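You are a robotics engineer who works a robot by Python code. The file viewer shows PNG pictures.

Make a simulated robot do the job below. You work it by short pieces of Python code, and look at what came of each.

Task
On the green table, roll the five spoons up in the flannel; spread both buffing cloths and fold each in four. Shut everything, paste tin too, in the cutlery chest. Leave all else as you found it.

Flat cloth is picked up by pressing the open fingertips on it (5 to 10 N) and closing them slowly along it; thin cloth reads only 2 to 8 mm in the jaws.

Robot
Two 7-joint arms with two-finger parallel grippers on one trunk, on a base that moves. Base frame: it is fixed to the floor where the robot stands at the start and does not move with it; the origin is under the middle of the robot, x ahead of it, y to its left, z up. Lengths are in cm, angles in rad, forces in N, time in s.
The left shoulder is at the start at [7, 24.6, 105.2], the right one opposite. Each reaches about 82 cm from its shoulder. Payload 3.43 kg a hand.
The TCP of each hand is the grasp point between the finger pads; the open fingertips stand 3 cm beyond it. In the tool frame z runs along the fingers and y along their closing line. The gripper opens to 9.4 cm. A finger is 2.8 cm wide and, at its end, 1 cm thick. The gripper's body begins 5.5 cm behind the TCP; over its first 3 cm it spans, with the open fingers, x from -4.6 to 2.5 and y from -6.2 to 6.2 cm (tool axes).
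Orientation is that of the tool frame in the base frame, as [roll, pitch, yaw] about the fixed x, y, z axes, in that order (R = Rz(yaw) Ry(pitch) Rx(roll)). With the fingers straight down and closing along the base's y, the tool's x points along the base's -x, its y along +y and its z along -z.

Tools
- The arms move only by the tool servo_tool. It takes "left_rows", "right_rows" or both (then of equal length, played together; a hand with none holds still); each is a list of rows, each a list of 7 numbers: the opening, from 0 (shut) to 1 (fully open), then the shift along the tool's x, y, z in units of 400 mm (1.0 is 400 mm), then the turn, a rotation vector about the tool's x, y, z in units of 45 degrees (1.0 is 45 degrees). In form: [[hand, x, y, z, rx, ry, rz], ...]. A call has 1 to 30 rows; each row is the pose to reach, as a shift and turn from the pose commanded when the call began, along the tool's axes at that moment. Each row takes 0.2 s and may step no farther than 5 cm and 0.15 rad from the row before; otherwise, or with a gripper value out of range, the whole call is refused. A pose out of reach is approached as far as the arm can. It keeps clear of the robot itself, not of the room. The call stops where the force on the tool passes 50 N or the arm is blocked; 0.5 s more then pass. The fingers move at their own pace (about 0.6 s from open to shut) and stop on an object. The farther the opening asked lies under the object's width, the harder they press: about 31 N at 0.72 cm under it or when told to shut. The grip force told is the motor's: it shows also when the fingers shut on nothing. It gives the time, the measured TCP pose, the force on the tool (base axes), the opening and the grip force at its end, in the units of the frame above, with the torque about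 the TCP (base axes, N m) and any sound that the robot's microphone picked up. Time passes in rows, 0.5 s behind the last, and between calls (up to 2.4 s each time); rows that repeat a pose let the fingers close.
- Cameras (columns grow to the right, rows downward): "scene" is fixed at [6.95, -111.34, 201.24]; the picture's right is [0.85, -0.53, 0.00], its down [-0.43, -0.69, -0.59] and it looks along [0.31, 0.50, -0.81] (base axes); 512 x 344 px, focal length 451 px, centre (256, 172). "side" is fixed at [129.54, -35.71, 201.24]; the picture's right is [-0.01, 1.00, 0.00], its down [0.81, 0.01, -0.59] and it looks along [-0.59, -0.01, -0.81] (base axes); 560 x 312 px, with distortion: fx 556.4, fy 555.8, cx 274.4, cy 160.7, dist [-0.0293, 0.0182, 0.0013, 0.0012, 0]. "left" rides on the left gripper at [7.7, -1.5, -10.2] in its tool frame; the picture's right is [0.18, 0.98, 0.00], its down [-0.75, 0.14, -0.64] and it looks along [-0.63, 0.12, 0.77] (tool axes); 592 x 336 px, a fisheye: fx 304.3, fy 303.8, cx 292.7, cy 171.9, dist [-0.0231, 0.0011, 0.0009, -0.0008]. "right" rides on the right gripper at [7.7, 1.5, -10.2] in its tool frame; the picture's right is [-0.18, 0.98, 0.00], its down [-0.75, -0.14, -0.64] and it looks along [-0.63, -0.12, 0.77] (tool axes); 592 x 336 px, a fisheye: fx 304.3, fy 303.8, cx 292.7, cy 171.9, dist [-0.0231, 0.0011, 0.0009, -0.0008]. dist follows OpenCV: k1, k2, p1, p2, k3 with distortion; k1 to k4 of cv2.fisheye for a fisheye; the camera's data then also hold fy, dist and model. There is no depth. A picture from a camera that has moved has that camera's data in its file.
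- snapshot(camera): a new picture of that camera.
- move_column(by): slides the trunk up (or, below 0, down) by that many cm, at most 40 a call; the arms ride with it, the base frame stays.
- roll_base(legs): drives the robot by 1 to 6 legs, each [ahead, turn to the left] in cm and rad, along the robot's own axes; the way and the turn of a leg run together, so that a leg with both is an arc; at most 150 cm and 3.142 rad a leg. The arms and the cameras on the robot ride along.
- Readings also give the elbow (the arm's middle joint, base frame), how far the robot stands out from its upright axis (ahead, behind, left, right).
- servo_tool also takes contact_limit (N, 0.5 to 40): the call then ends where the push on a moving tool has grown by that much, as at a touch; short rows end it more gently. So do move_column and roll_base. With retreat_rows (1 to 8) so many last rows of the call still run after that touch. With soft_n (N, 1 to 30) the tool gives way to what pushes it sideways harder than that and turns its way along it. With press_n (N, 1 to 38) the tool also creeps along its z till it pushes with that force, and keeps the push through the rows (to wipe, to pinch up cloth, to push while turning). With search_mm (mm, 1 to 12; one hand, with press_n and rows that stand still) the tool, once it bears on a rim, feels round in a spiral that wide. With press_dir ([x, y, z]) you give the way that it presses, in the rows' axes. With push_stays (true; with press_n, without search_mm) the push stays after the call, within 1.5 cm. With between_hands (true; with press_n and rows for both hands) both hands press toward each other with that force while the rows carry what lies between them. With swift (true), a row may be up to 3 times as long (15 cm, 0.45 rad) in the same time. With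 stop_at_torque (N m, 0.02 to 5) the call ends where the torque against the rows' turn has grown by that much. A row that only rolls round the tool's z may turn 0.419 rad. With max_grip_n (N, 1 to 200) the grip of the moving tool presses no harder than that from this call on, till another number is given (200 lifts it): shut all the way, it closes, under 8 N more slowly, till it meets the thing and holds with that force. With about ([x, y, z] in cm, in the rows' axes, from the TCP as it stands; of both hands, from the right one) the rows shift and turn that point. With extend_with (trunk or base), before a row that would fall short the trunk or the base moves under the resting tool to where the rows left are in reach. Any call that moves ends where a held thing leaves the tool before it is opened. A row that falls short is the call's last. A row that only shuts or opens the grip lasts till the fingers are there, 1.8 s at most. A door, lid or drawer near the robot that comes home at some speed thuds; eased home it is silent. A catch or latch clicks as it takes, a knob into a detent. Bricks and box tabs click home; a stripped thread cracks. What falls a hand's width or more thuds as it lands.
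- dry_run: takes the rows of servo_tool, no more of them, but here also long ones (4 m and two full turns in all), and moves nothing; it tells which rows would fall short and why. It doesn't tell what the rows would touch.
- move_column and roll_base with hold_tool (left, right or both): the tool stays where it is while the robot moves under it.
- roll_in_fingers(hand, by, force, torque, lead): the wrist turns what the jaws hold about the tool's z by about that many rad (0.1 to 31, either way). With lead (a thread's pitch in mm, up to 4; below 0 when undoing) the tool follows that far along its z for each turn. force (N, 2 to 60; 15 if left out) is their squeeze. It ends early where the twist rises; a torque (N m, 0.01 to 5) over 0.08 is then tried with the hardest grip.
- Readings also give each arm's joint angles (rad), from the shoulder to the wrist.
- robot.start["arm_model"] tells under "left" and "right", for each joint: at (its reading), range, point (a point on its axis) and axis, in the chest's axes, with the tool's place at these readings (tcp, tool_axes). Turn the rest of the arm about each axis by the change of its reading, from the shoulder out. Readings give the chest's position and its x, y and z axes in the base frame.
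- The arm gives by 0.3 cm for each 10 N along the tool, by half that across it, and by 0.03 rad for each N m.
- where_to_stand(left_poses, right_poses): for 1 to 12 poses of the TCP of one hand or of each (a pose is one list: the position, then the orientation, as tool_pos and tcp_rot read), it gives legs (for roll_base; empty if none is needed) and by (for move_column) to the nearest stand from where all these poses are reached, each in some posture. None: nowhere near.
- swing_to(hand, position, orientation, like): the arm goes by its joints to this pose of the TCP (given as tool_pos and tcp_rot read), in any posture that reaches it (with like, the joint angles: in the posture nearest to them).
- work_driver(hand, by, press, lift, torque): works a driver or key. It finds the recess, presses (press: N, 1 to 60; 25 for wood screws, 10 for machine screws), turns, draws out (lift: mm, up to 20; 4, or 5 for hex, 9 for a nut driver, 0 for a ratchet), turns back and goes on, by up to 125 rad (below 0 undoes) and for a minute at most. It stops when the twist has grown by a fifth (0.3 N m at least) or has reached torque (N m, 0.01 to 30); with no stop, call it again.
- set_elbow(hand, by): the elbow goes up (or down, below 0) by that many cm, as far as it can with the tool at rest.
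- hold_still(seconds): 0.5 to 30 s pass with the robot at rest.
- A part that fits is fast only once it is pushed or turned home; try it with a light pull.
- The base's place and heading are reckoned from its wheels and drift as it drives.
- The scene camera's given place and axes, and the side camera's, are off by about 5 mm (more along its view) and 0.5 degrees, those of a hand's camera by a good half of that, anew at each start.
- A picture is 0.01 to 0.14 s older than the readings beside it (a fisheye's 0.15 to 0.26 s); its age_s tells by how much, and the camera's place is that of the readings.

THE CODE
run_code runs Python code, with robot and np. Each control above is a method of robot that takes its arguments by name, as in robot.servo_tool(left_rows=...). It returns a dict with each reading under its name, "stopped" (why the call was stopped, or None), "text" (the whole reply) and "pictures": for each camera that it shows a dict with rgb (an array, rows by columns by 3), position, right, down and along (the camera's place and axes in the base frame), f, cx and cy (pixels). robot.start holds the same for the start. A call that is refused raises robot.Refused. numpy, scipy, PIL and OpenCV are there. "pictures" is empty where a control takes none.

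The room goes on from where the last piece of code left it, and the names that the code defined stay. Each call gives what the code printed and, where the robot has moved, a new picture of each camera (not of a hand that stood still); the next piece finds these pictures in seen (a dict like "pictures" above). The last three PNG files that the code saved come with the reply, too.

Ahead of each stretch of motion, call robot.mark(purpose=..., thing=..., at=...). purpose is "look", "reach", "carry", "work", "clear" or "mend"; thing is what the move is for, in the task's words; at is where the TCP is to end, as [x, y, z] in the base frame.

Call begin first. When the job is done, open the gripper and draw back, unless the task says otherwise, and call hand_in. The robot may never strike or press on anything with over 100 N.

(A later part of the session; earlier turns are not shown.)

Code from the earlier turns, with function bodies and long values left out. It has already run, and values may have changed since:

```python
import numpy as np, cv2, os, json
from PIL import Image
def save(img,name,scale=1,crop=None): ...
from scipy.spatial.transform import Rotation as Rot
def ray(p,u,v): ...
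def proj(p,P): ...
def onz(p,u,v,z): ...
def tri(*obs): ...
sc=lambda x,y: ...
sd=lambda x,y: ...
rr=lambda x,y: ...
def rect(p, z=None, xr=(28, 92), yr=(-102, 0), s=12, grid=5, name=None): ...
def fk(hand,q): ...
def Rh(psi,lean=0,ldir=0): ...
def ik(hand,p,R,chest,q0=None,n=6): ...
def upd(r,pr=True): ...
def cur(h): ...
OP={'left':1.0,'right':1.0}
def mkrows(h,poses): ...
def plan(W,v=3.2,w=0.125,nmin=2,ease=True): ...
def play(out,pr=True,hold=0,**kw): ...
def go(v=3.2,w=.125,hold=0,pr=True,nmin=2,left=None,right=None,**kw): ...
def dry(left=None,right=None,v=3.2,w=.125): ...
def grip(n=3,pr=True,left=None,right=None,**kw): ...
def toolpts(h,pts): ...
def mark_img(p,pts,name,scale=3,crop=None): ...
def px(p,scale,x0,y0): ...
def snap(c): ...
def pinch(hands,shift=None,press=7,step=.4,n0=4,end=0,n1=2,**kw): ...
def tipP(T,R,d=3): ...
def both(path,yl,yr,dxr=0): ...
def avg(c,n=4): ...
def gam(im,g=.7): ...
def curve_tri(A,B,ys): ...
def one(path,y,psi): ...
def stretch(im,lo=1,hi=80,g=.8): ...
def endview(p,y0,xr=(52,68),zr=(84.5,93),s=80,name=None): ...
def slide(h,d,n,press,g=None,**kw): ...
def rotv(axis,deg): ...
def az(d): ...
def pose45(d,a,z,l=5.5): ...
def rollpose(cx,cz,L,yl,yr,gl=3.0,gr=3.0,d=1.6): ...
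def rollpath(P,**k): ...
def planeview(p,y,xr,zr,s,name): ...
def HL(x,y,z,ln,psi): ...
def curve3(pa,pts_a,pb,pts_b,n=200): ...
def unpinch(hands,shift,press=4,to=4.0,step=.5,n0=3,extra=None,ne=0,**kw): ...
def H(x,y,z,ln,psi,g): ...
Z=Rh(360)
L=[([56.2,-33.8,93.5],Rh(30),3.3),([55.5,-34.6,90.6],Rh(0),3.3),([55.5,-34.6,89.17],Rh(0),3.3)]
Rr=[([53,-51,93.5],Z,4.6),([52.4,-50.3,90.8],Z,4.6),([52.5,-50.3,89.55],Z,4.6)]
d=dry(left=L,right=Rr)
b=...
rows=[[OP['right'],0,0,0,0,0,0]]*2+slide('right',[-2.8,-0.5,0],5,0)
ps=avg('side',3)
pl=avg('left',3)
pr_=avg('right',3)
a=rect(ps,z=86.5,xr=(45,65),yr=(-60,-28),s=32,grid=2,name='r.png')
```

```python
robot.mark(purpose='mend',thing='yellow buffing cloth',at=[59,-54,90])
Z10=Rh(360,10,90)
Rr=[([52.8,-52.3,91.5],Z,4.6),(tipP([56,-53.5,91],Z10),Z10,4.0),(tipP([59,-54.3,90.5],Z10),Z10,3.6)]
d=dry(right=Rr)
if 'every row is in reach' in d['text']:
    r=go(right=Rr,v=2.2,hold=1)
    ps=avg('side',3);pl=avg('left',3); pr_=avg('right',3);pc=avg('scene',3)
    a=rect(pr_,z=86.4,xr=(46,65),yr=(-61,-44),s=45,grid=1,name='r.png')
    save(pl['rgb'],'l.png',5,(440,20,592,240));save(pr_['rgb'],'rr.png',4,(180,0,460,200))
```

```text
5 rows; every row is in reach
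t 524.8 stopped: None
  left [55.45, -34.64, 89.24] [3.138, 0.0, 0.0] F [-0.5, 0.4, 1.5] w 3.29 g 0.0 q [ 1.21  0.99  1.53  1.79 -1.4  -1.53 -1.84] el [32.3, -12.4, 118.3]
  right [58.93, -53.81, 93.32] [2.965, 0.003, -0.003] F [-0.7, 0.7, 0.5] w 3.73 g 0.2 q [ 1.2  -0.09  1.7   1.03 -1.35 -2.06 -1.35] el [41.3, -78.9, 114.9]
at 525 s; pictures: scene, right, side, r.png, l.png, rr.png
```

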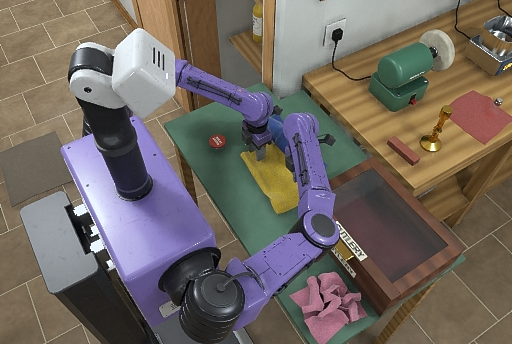

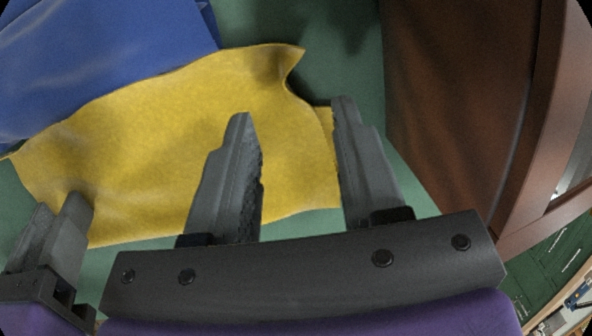

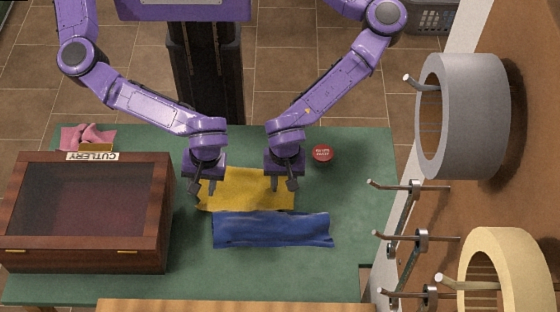

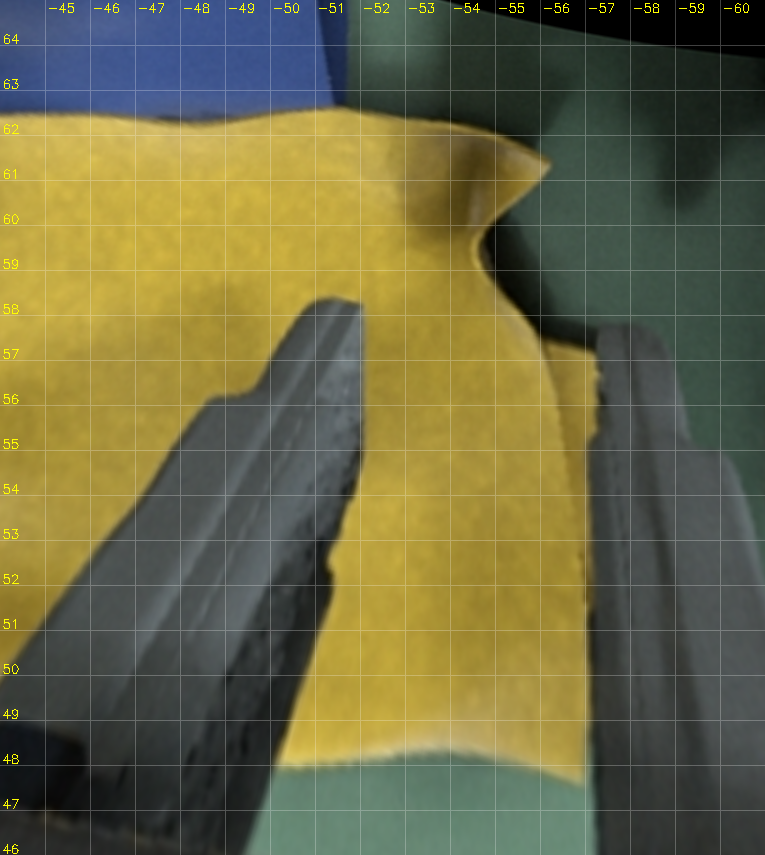

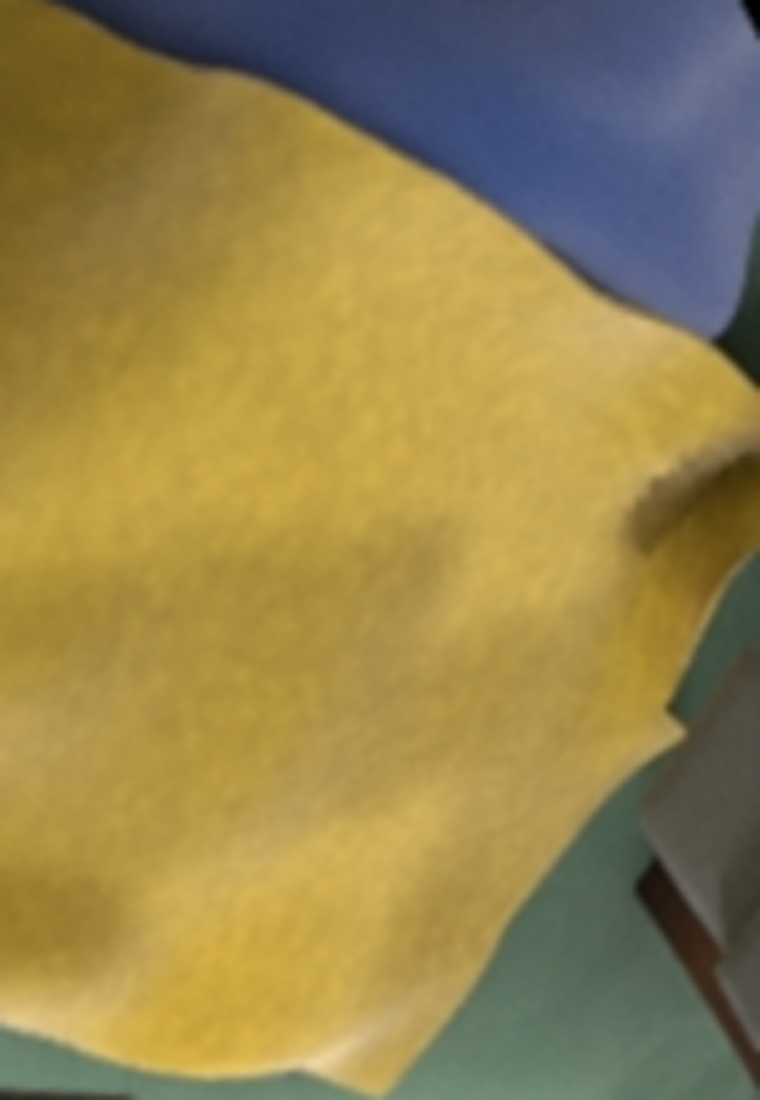

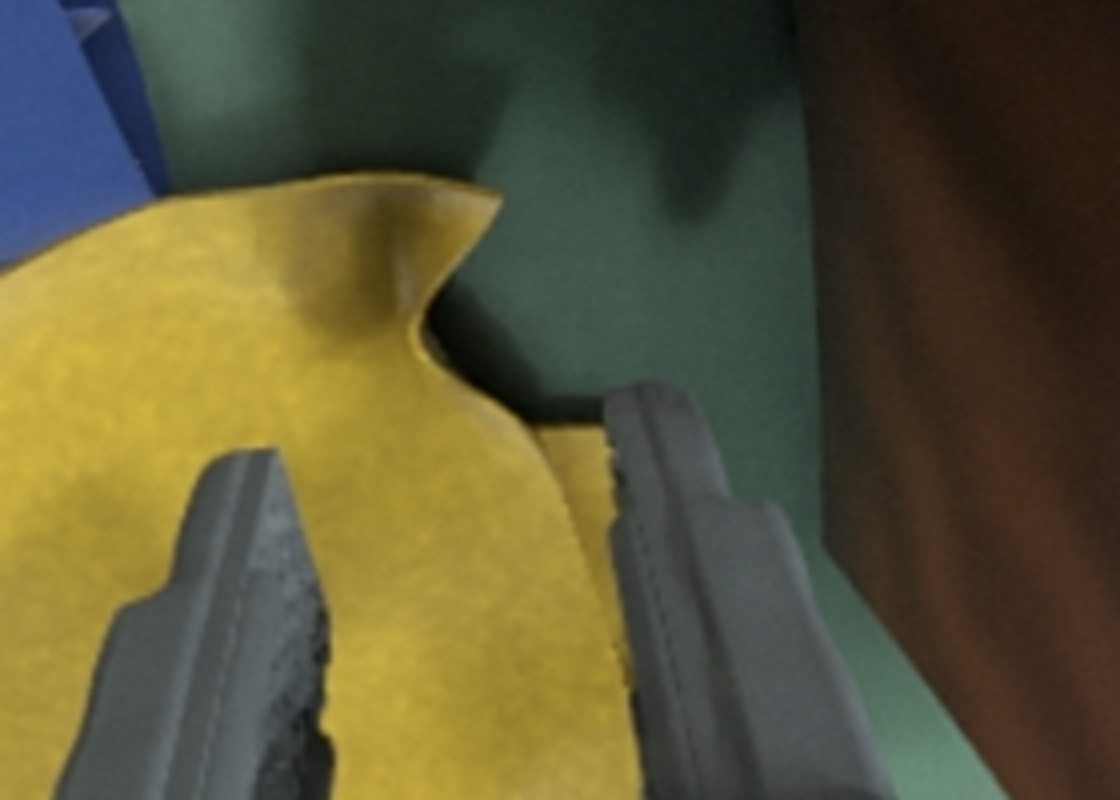

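```python
robot.mark(purpose='mend',thing='yellow buffing cloth',at=[60.4,-54,89.4])
r=go(right=[(tipP([60.3,-54.7,88.6],Z10),Z10,4.2),(tipP([60.3,-54.7,86.85],Z10),Z10,4.2)],v=1.6,pr=False)
r=go(right=[(tipP([60.3,-54.5,86.62],Z10),Z10,2.0),(tipP([60.3,-54.3,86.45],Z10),Z10,0)],nmin=5,hold=2)
pr_=avg('right',3);save(pr_['rgb'],'rr.png',4,(180,0,460,200))
```

```text
t 528.6 stopped: None
  left [55.45, -34.64, 89.23] [3.138, 0.0, 0.0] F [-0.6, 0.1, 1.7] w 3.29 g 0.1 q [ 1.21  0.99  1.53  1.79 -1.4  -1.53 -1.84] el [32.4, -12.4, 118.3]
  right [60.29, -53.82, 89.45] [2.967, -0.005, 0.003] F [0.4, 0.2, 1.4] w 0.18 g 31.3 q [ 1.15 -0.15  1.69  0.87 -1.48 -1.93 -1.5 ] el [40.4, -77.1, 113.8]
at 529 s; pictures: scene, right, side, rr.png
```

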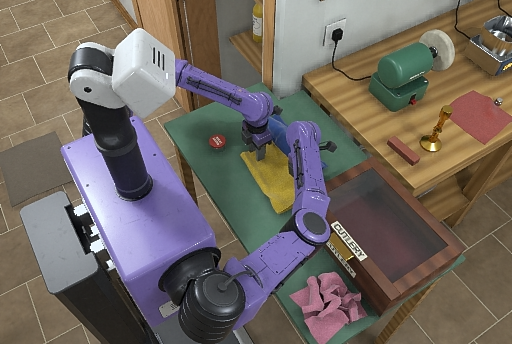

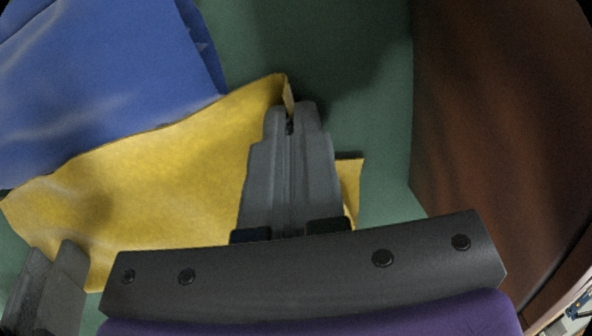

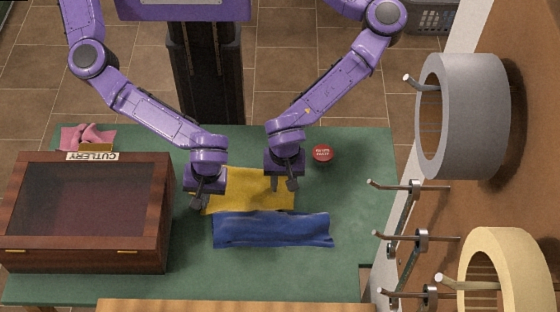

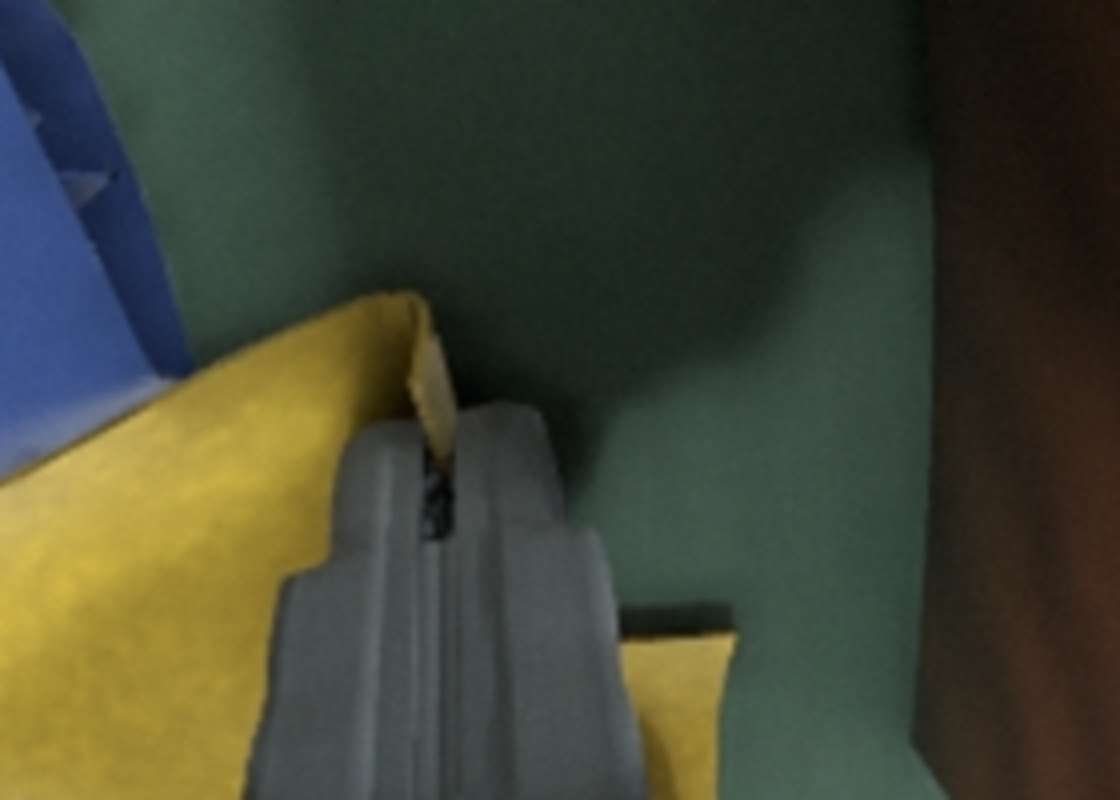

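```python
robot.mark(purpose='mend',thing='yellow buffing cloth',at=[55,-54.7,90.2])
def HR(x,y,z,ln,sl,g=0,psi=360):
    R=Rot.from_rotvec([0,np.radians(ln),0]).as_matrix()@Rh(psi,sl,90);return (tipP([x,y,z],R),R,g)
Rr=[HR(57.5,-53.4,92,-8,8),HR(51,-51.6,95.6,-20,3),HR(44.3,-49.7,94.6,-30,0),HR(47,-51.6,93.2,-22,3),HR(52,-53.9,90.2,-10,8),HR(55,-55.2,87.4,0,10)]
d=dry(right=Rr)
if 'every row is in reach' in d['text']:
    r=go(right=Rr,v=2.2,hold=2)
    ps=avg('side',3);pl=avg('left',3); pr_=avg('right',3);pc=avg('scene',3)
    a=rect(ps,z=86.5,xr=(42,65),yr=(-60,-28),s=30,grid=2,name='r.png')
    save(pl['rgb'],'l.png',2);save(pr_['rgb'],'rr.png',2)
```

```text
14 rows; every row is in reach
t 533.0 stopped: None
  left [55.39, -34.65, 89.2] [3.138, 0.0, 0.0] F [-0.1, 0.3, 2.2] w 3.29 g 0.0 q [ 1.21  0.99  1.53  1.79 -1.4  -1.53 -1.84] el [32.3, -12.4, 118.4]
  right [54.99, -54.64, 90.32] [2.969, -0.002, 0.002] F [0.0, 0.7, 0.8] w 0.18 g 31.0 q [ 1.15  0.01  1.62  1.23 -1.38 -2.01 -1.25] el [41.0, -81.6, 113.3]
at 533 s; pictures: scene, right, side, r.png, l.png, rr.png
```

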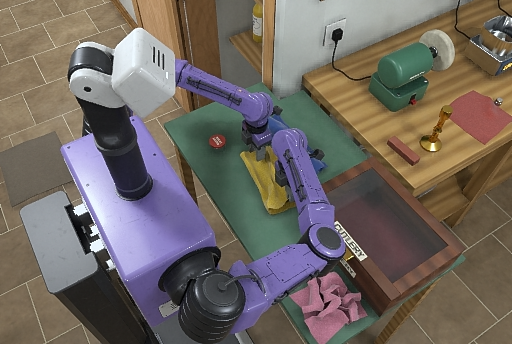

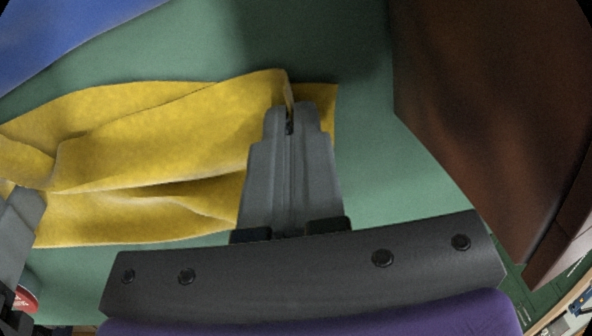

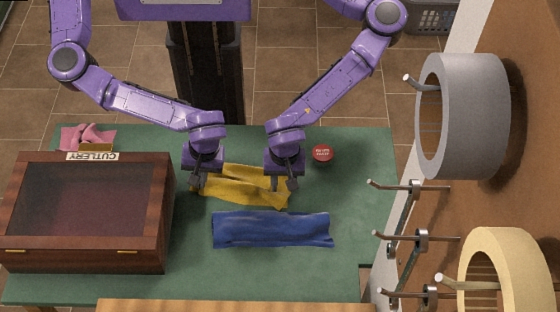

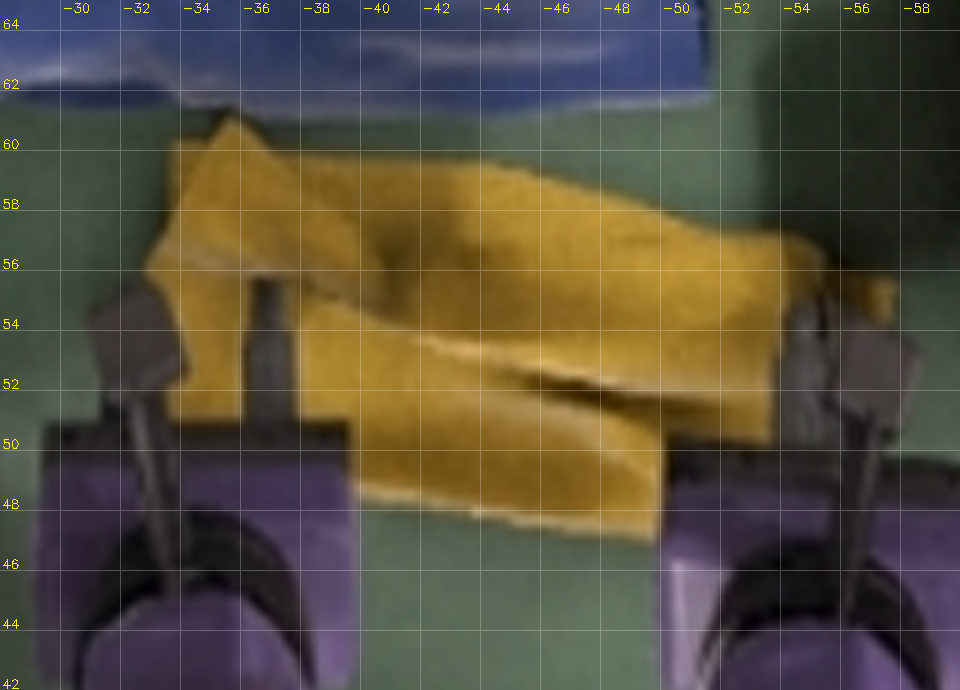

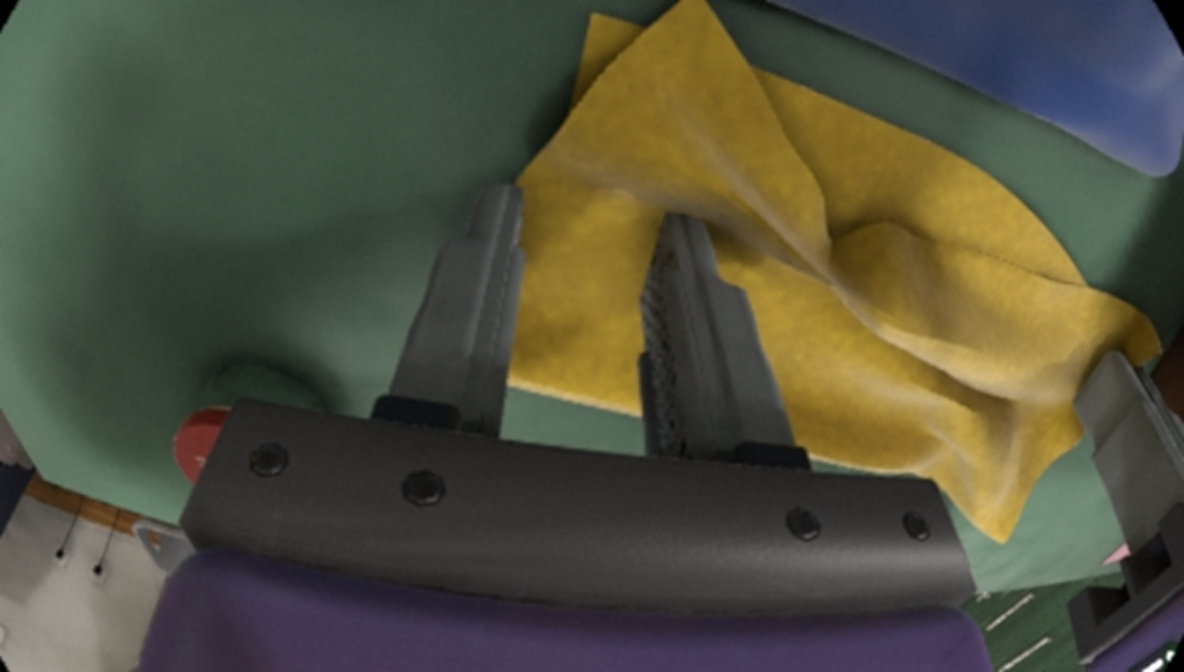

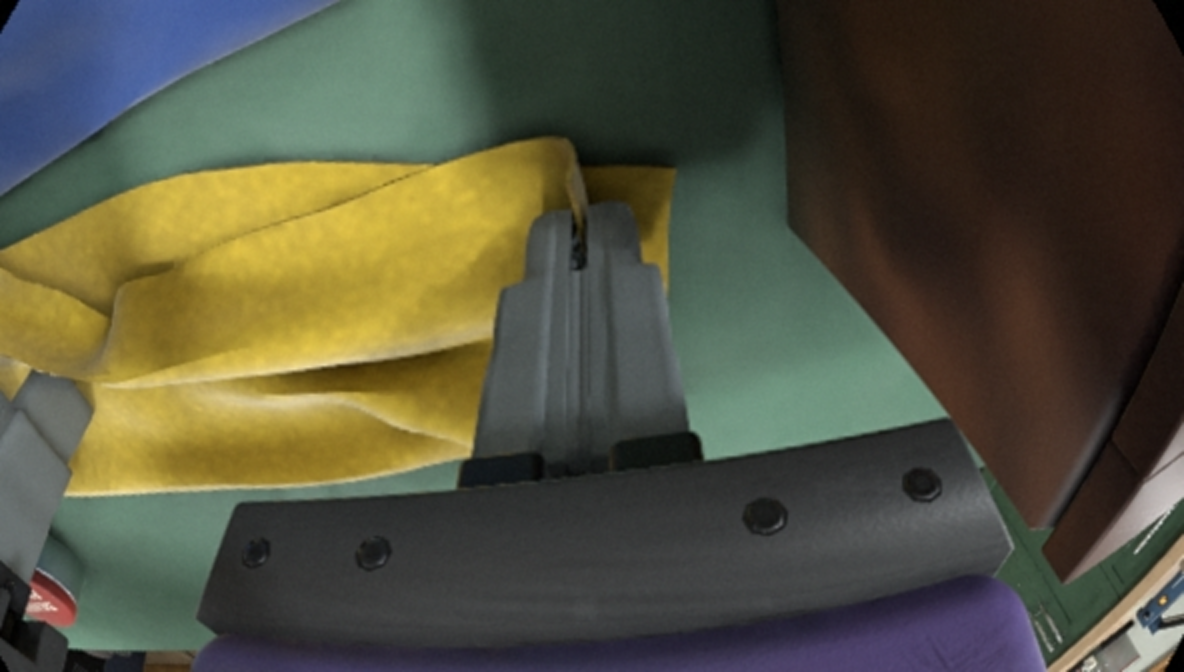

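```python
save(pl['rgb'],'l.png',4,(220,0,480,170));save(ps['rgb'],'s.png',10,(240,160,310,220));save(pr_['rgb'],'rr.png',5,(0,80,200,260))
f=px(pl,4,220,0);g=px(ps,10,240,160)
for P in [(60.3,-33.7,86.3),(61.1,-35.7,86.5),(56.2,-32.9,86.5)]:
    u=proj(ps,np.array([P]))[0];print(P,(u-[240,160]+.5)*10)
```

```text
(60.3, -33.7, 86.3) [475.07789861 484.35894891]
(61.1, -35.7, 86.5) [391.54142858 507.69465089]
(56.2, -32.9, 86.5) [508.20601688 336.3718653 ]
at 533 s; pictures: l.png, s.png, rr.png
```

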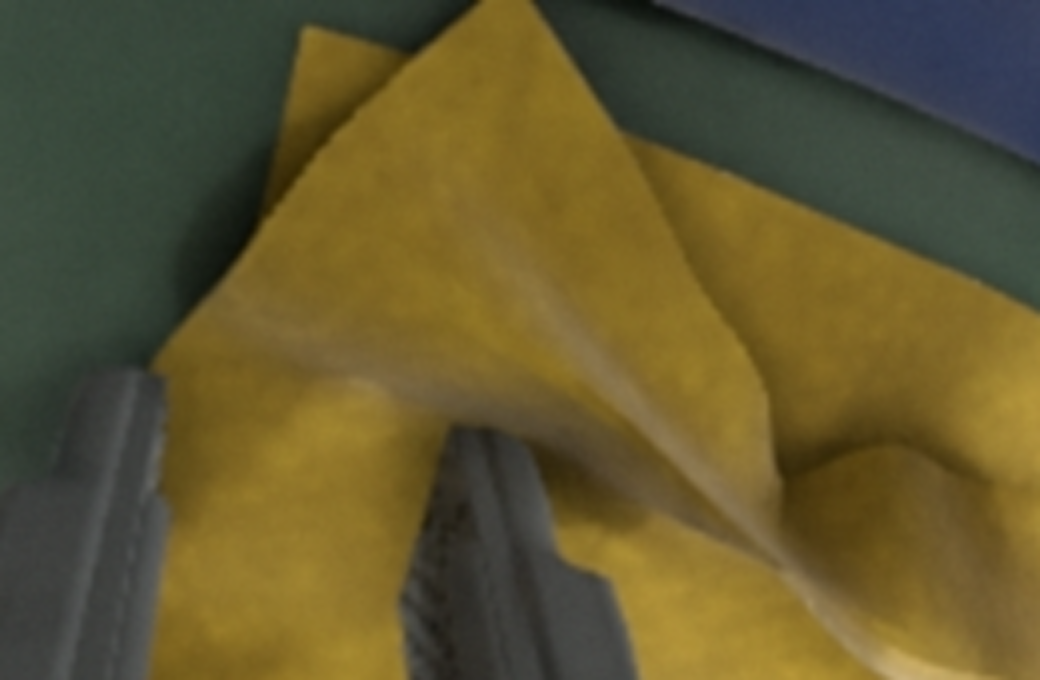

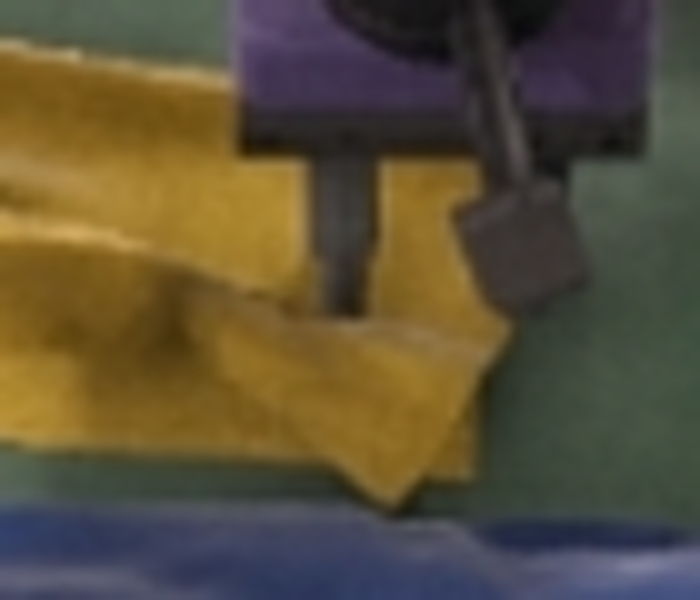

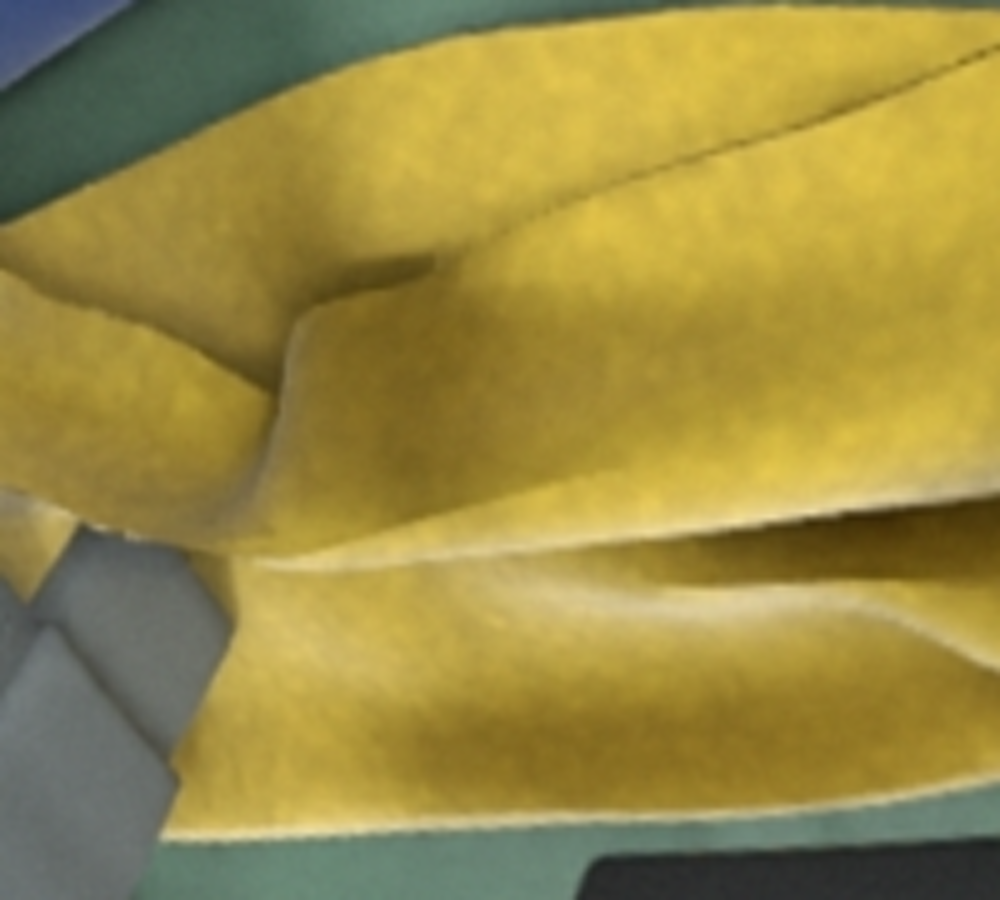

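```python
robot.mark(purpose='mend',thing='yellow buffing cloth',at=[59.2,-36.5,89.3])
M3=Rh(0,3,270)
r=go(left=[([55.4,-34.6,91.6],Rh(0),3.6),([59.0,-35.0,92.0],M3,4.6)],v=1.8,hold=2)
pl=avg('left',3);ps=avg('side',3)
a=rect(pl,z=86.5,xr=(50,65),yr=(-44,-29),s=45,grid=1);b=rect(ps,z=86.5,xr=(50,65),yr=(-44,-29),s=45,grid=1)
Image.fromarray(np.hstack([a,b])).save('r.png');save(pl['rgb'],'l.png',4,(200,0,480,200))
```

```text
t 534.6 stopped: None
  left [59.03, -34.96, 91.98] [-3.084, 0.003, 0.0] F [-0.8, 0.3, -0.5] w 4.67 g 0.1 q [ 1.28  0.89  1.55  1.67 -1.32 -1.67 -1.81] el [34.8, -14.3, 119.0]
  right [54.99, -54.62, 90.29] [2.969, -0.003, 0.002] F [0.0, 0.7, 0.7] w 0.18 g 30.7 q [ 1.15  0.01  1.62  1.23 -1.38 -2.01 -1.25] el [41.0, -81.6, 113.3]
at 535 s; pictures: scene, left, side, r.png, l.png
```

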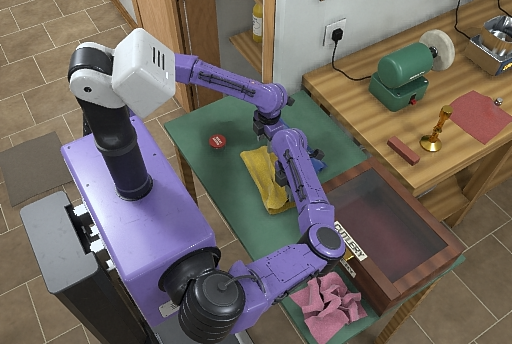

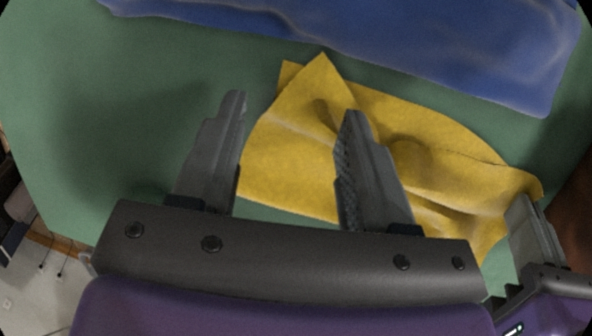

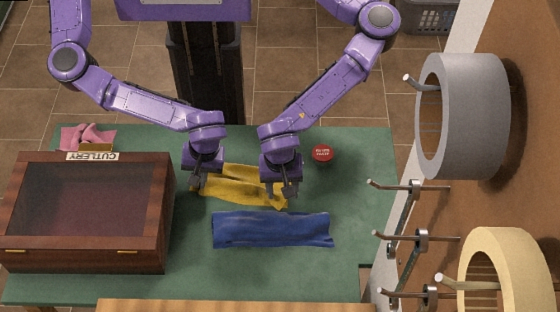

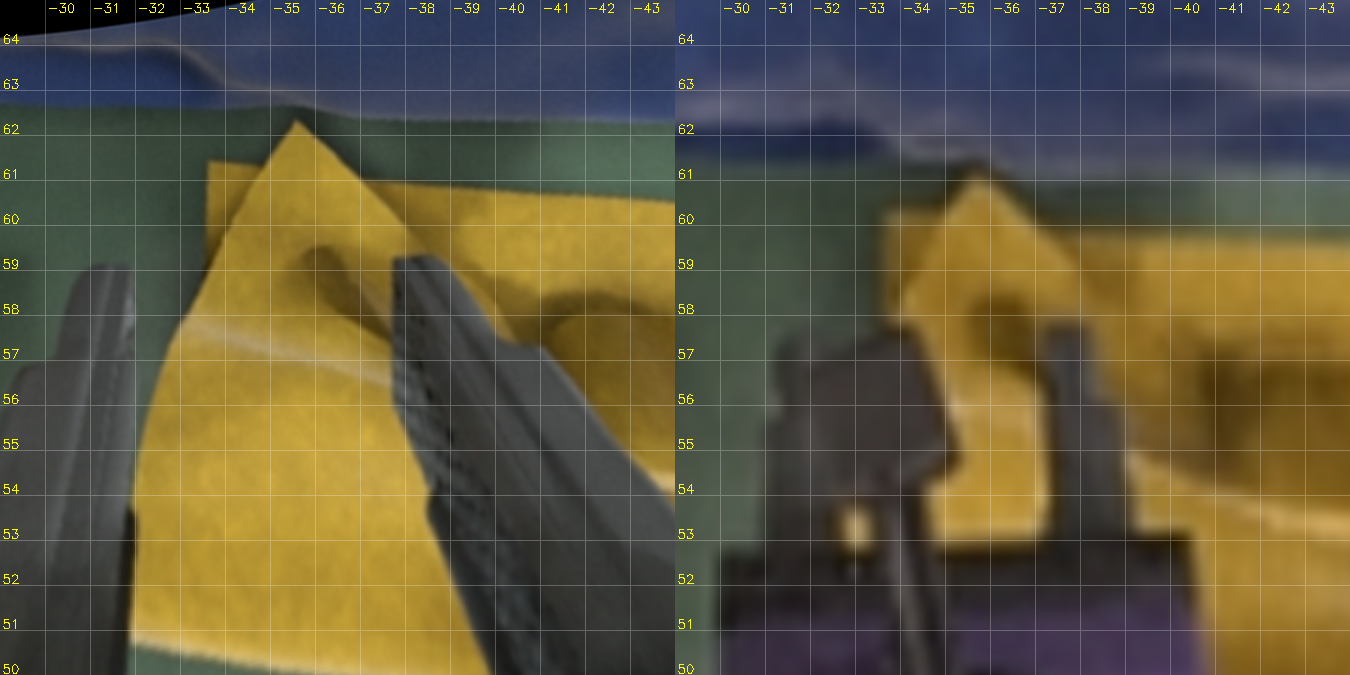

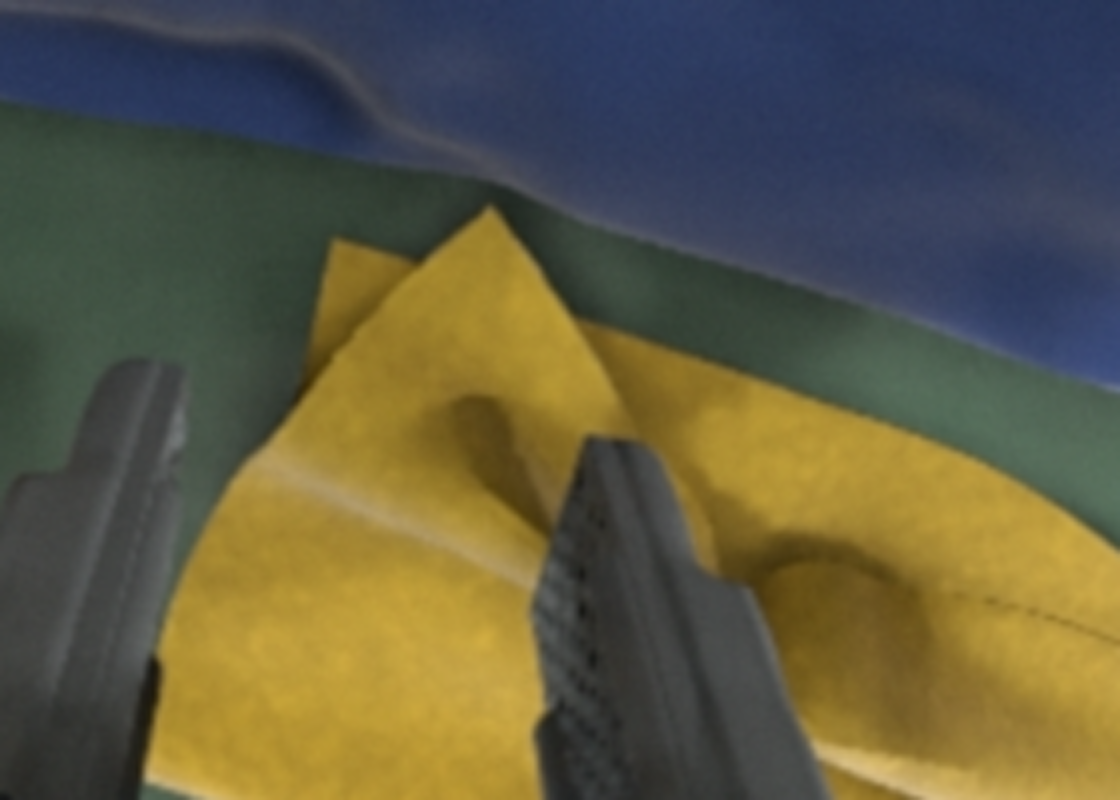

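```python
r=go(left=[([59.2,-34.9,89.9],M3,4.6)],v=1.6,pr=False)
r=pinch(['left'],shift={'left':[0,-2.0,0]},press=3.5,n0=3,step=.5)
pl=avg('left',3);save(pl['rgb'],'l.png',4,(200,0,480,200))
```

```text
t 538.7 stopped: None
  left [59.27, -36.84, 89.25] [-3.093, 0.002, 0.0] F [-0.5, 1.4, 3.8] w 0.28 g 14.6 q [ 1.25  0.82  1.52  1.61 -1.37 -1.59 -1.82] el [35.9, -15.8, 118.0]
  right [54.97, -54.62, 90.3] [2.969, -0.003, 0.002] F [-0.1, 0.6, 0.9] w 0.18 g 31.3 q [ 1.15  0.01  1.62  1.23 -1.38 -2.01 -1.25] el [41.0, -81.6, 113.3]
at 539 s; pictures: scene, left, side, l.png
```

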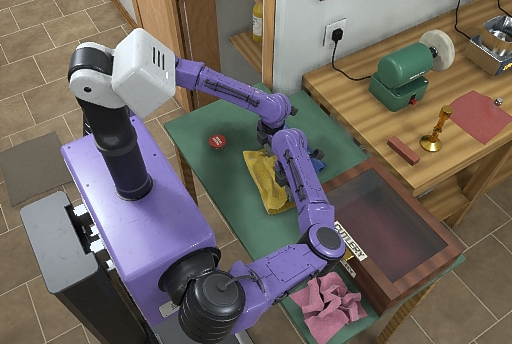

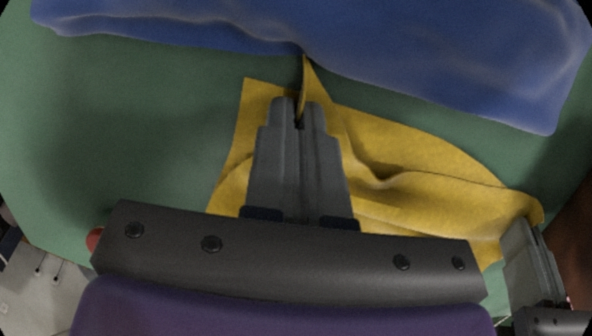

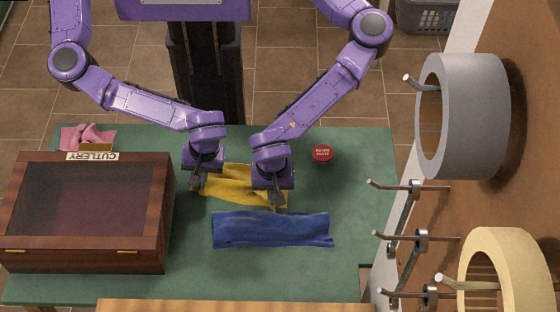

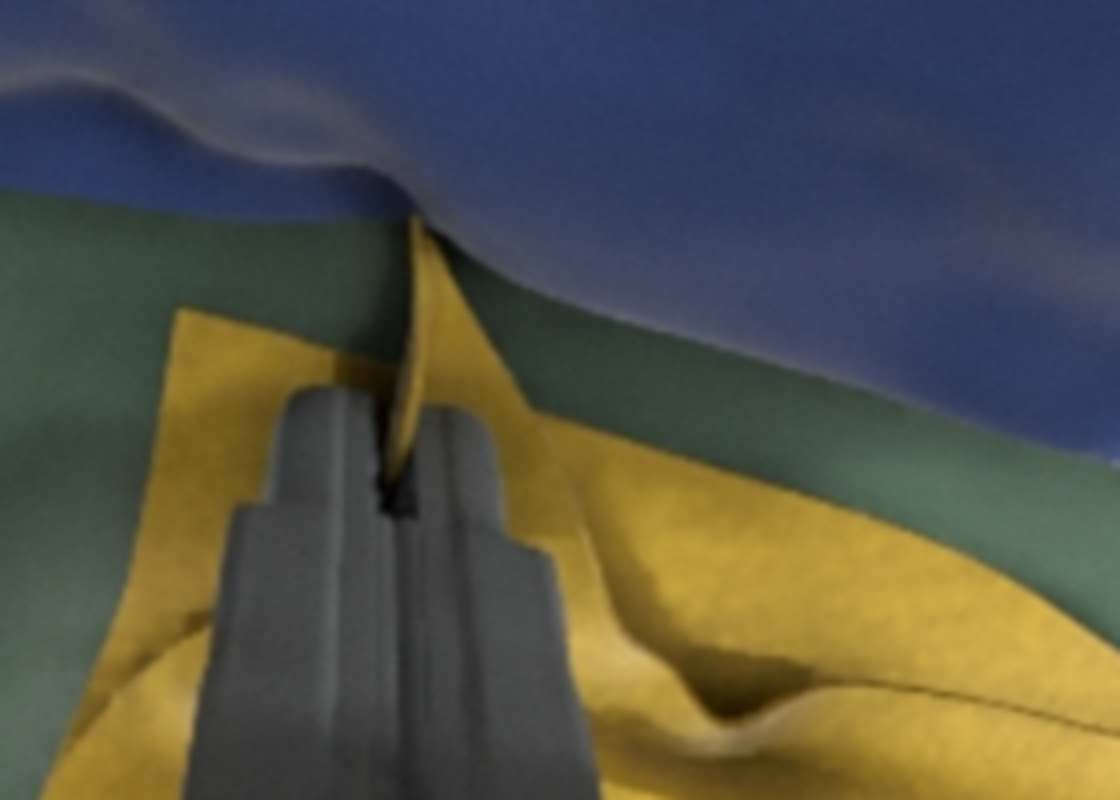

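```python
robot.mark(purpose='mend',thing='yellow buffing cloth',at=[49.5,-33,113])
L=[HR(57,-36,91,-10,0,0,0),HR(52.5,-34,99,-24,0,0,0),HR(51,-33,110.5,-32,0,0,0)]
Rr=[HR(54,-54.8,91.5,-10,7),HR(52,-53.7,99.3,-24,2),HR(51.5,-53,110.8,-32,0)]
d=dry(left=L,right=Rr)
if 'every row is in reach' in d['text']:
    r=go(left=L,right=Rr,v=3.0,hold=2)
    ps=avg('side',3);pc=avg('scene',3);pl=avg('left',3); pr_=avg('right',3)
    save(ps['rgb'],'side.png',4,(150,20,380,220));save(pc['rgb'],'scene.png',4,(160,70,360,260))
    Image.fromarray(np.vstack([cv2.resize(q['rgb'][:240],None,fx=2,fy=2) for q in(pl,pr_)])).save('r.png')
```

```text
10 rows; left hand would fall short: row 9, 10 (row 9: joint 4 at its end (1 is at the shoulder); short by 1.7 cm and 0.017 rad; the last pose is in reach with the trunk moved by -5.0 cm; with extend_with the robot looks for a place from which the rows are in reach)
at 539 s; pictures: scene, side
```

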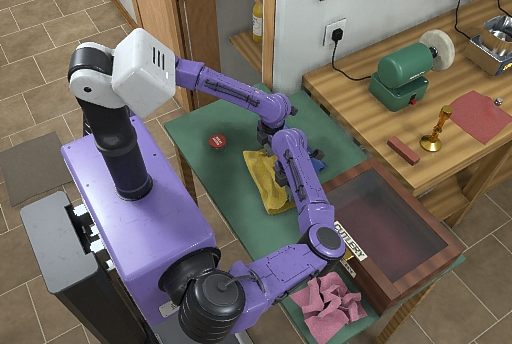

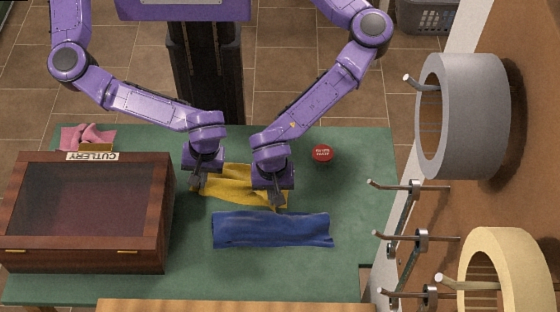

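```python
L=[HR(57,-36,91,-9,0,0,0),HR(52.5,-34,99,-19,0,0,0),HR(51,-33,110.5,-24,0,0,0)]
Rr=[HR(54,-54.8,91.5,-9,7),HR(52,-53.7,99.3,-20,2),HR(51.5,-53,110.8,-26,0)]
d=dry(left=L,right=Rr)
if 'every row is in reach' in d['text']:
    r=go(left=L,right=Rr,v=3.0,hold=2)
    ps=avg('side',3);pc=avg('scene',3);pl=avg('left',3); pr_=avg('right',3)
    save(ps['rgb'],'side.png',4,(150,20,380,220));save(pc['rgb'],'scene.png',4,(160,70,360,260))
    Image.fromarray(np.vstack([cv2.resize(q['rgb'][:240],None,fx=2,fy=2) for q in(pl,pr_)])).save('r.png')
```

```text
10 rows; every row is in reach
t 541.5 stopped: None
  left [49.61, -33.09, 113.04] [3.138, -0.422, 0.003] F [0.5, -1.5, -1.5] w 0.28 g 31.2 q [ 1.59  1.44  1.75  2.43 -1.22 -1.78 -1.58] el [21.9, -6.5, 125.6]
  right [50.23, -52.97, 113.54] [-3.14, -0.454, -0.005] F [0.8, 2.8, -0.1] w 0.18 g 31.2 q [ 1.56  0.16  1.74  1.88 -1.2  -2.22 -0.72] el [43.5, -86.1, 125.2]
at 542 s; pictures: scene, right, left, side, side.png, scene.png, r.png
```

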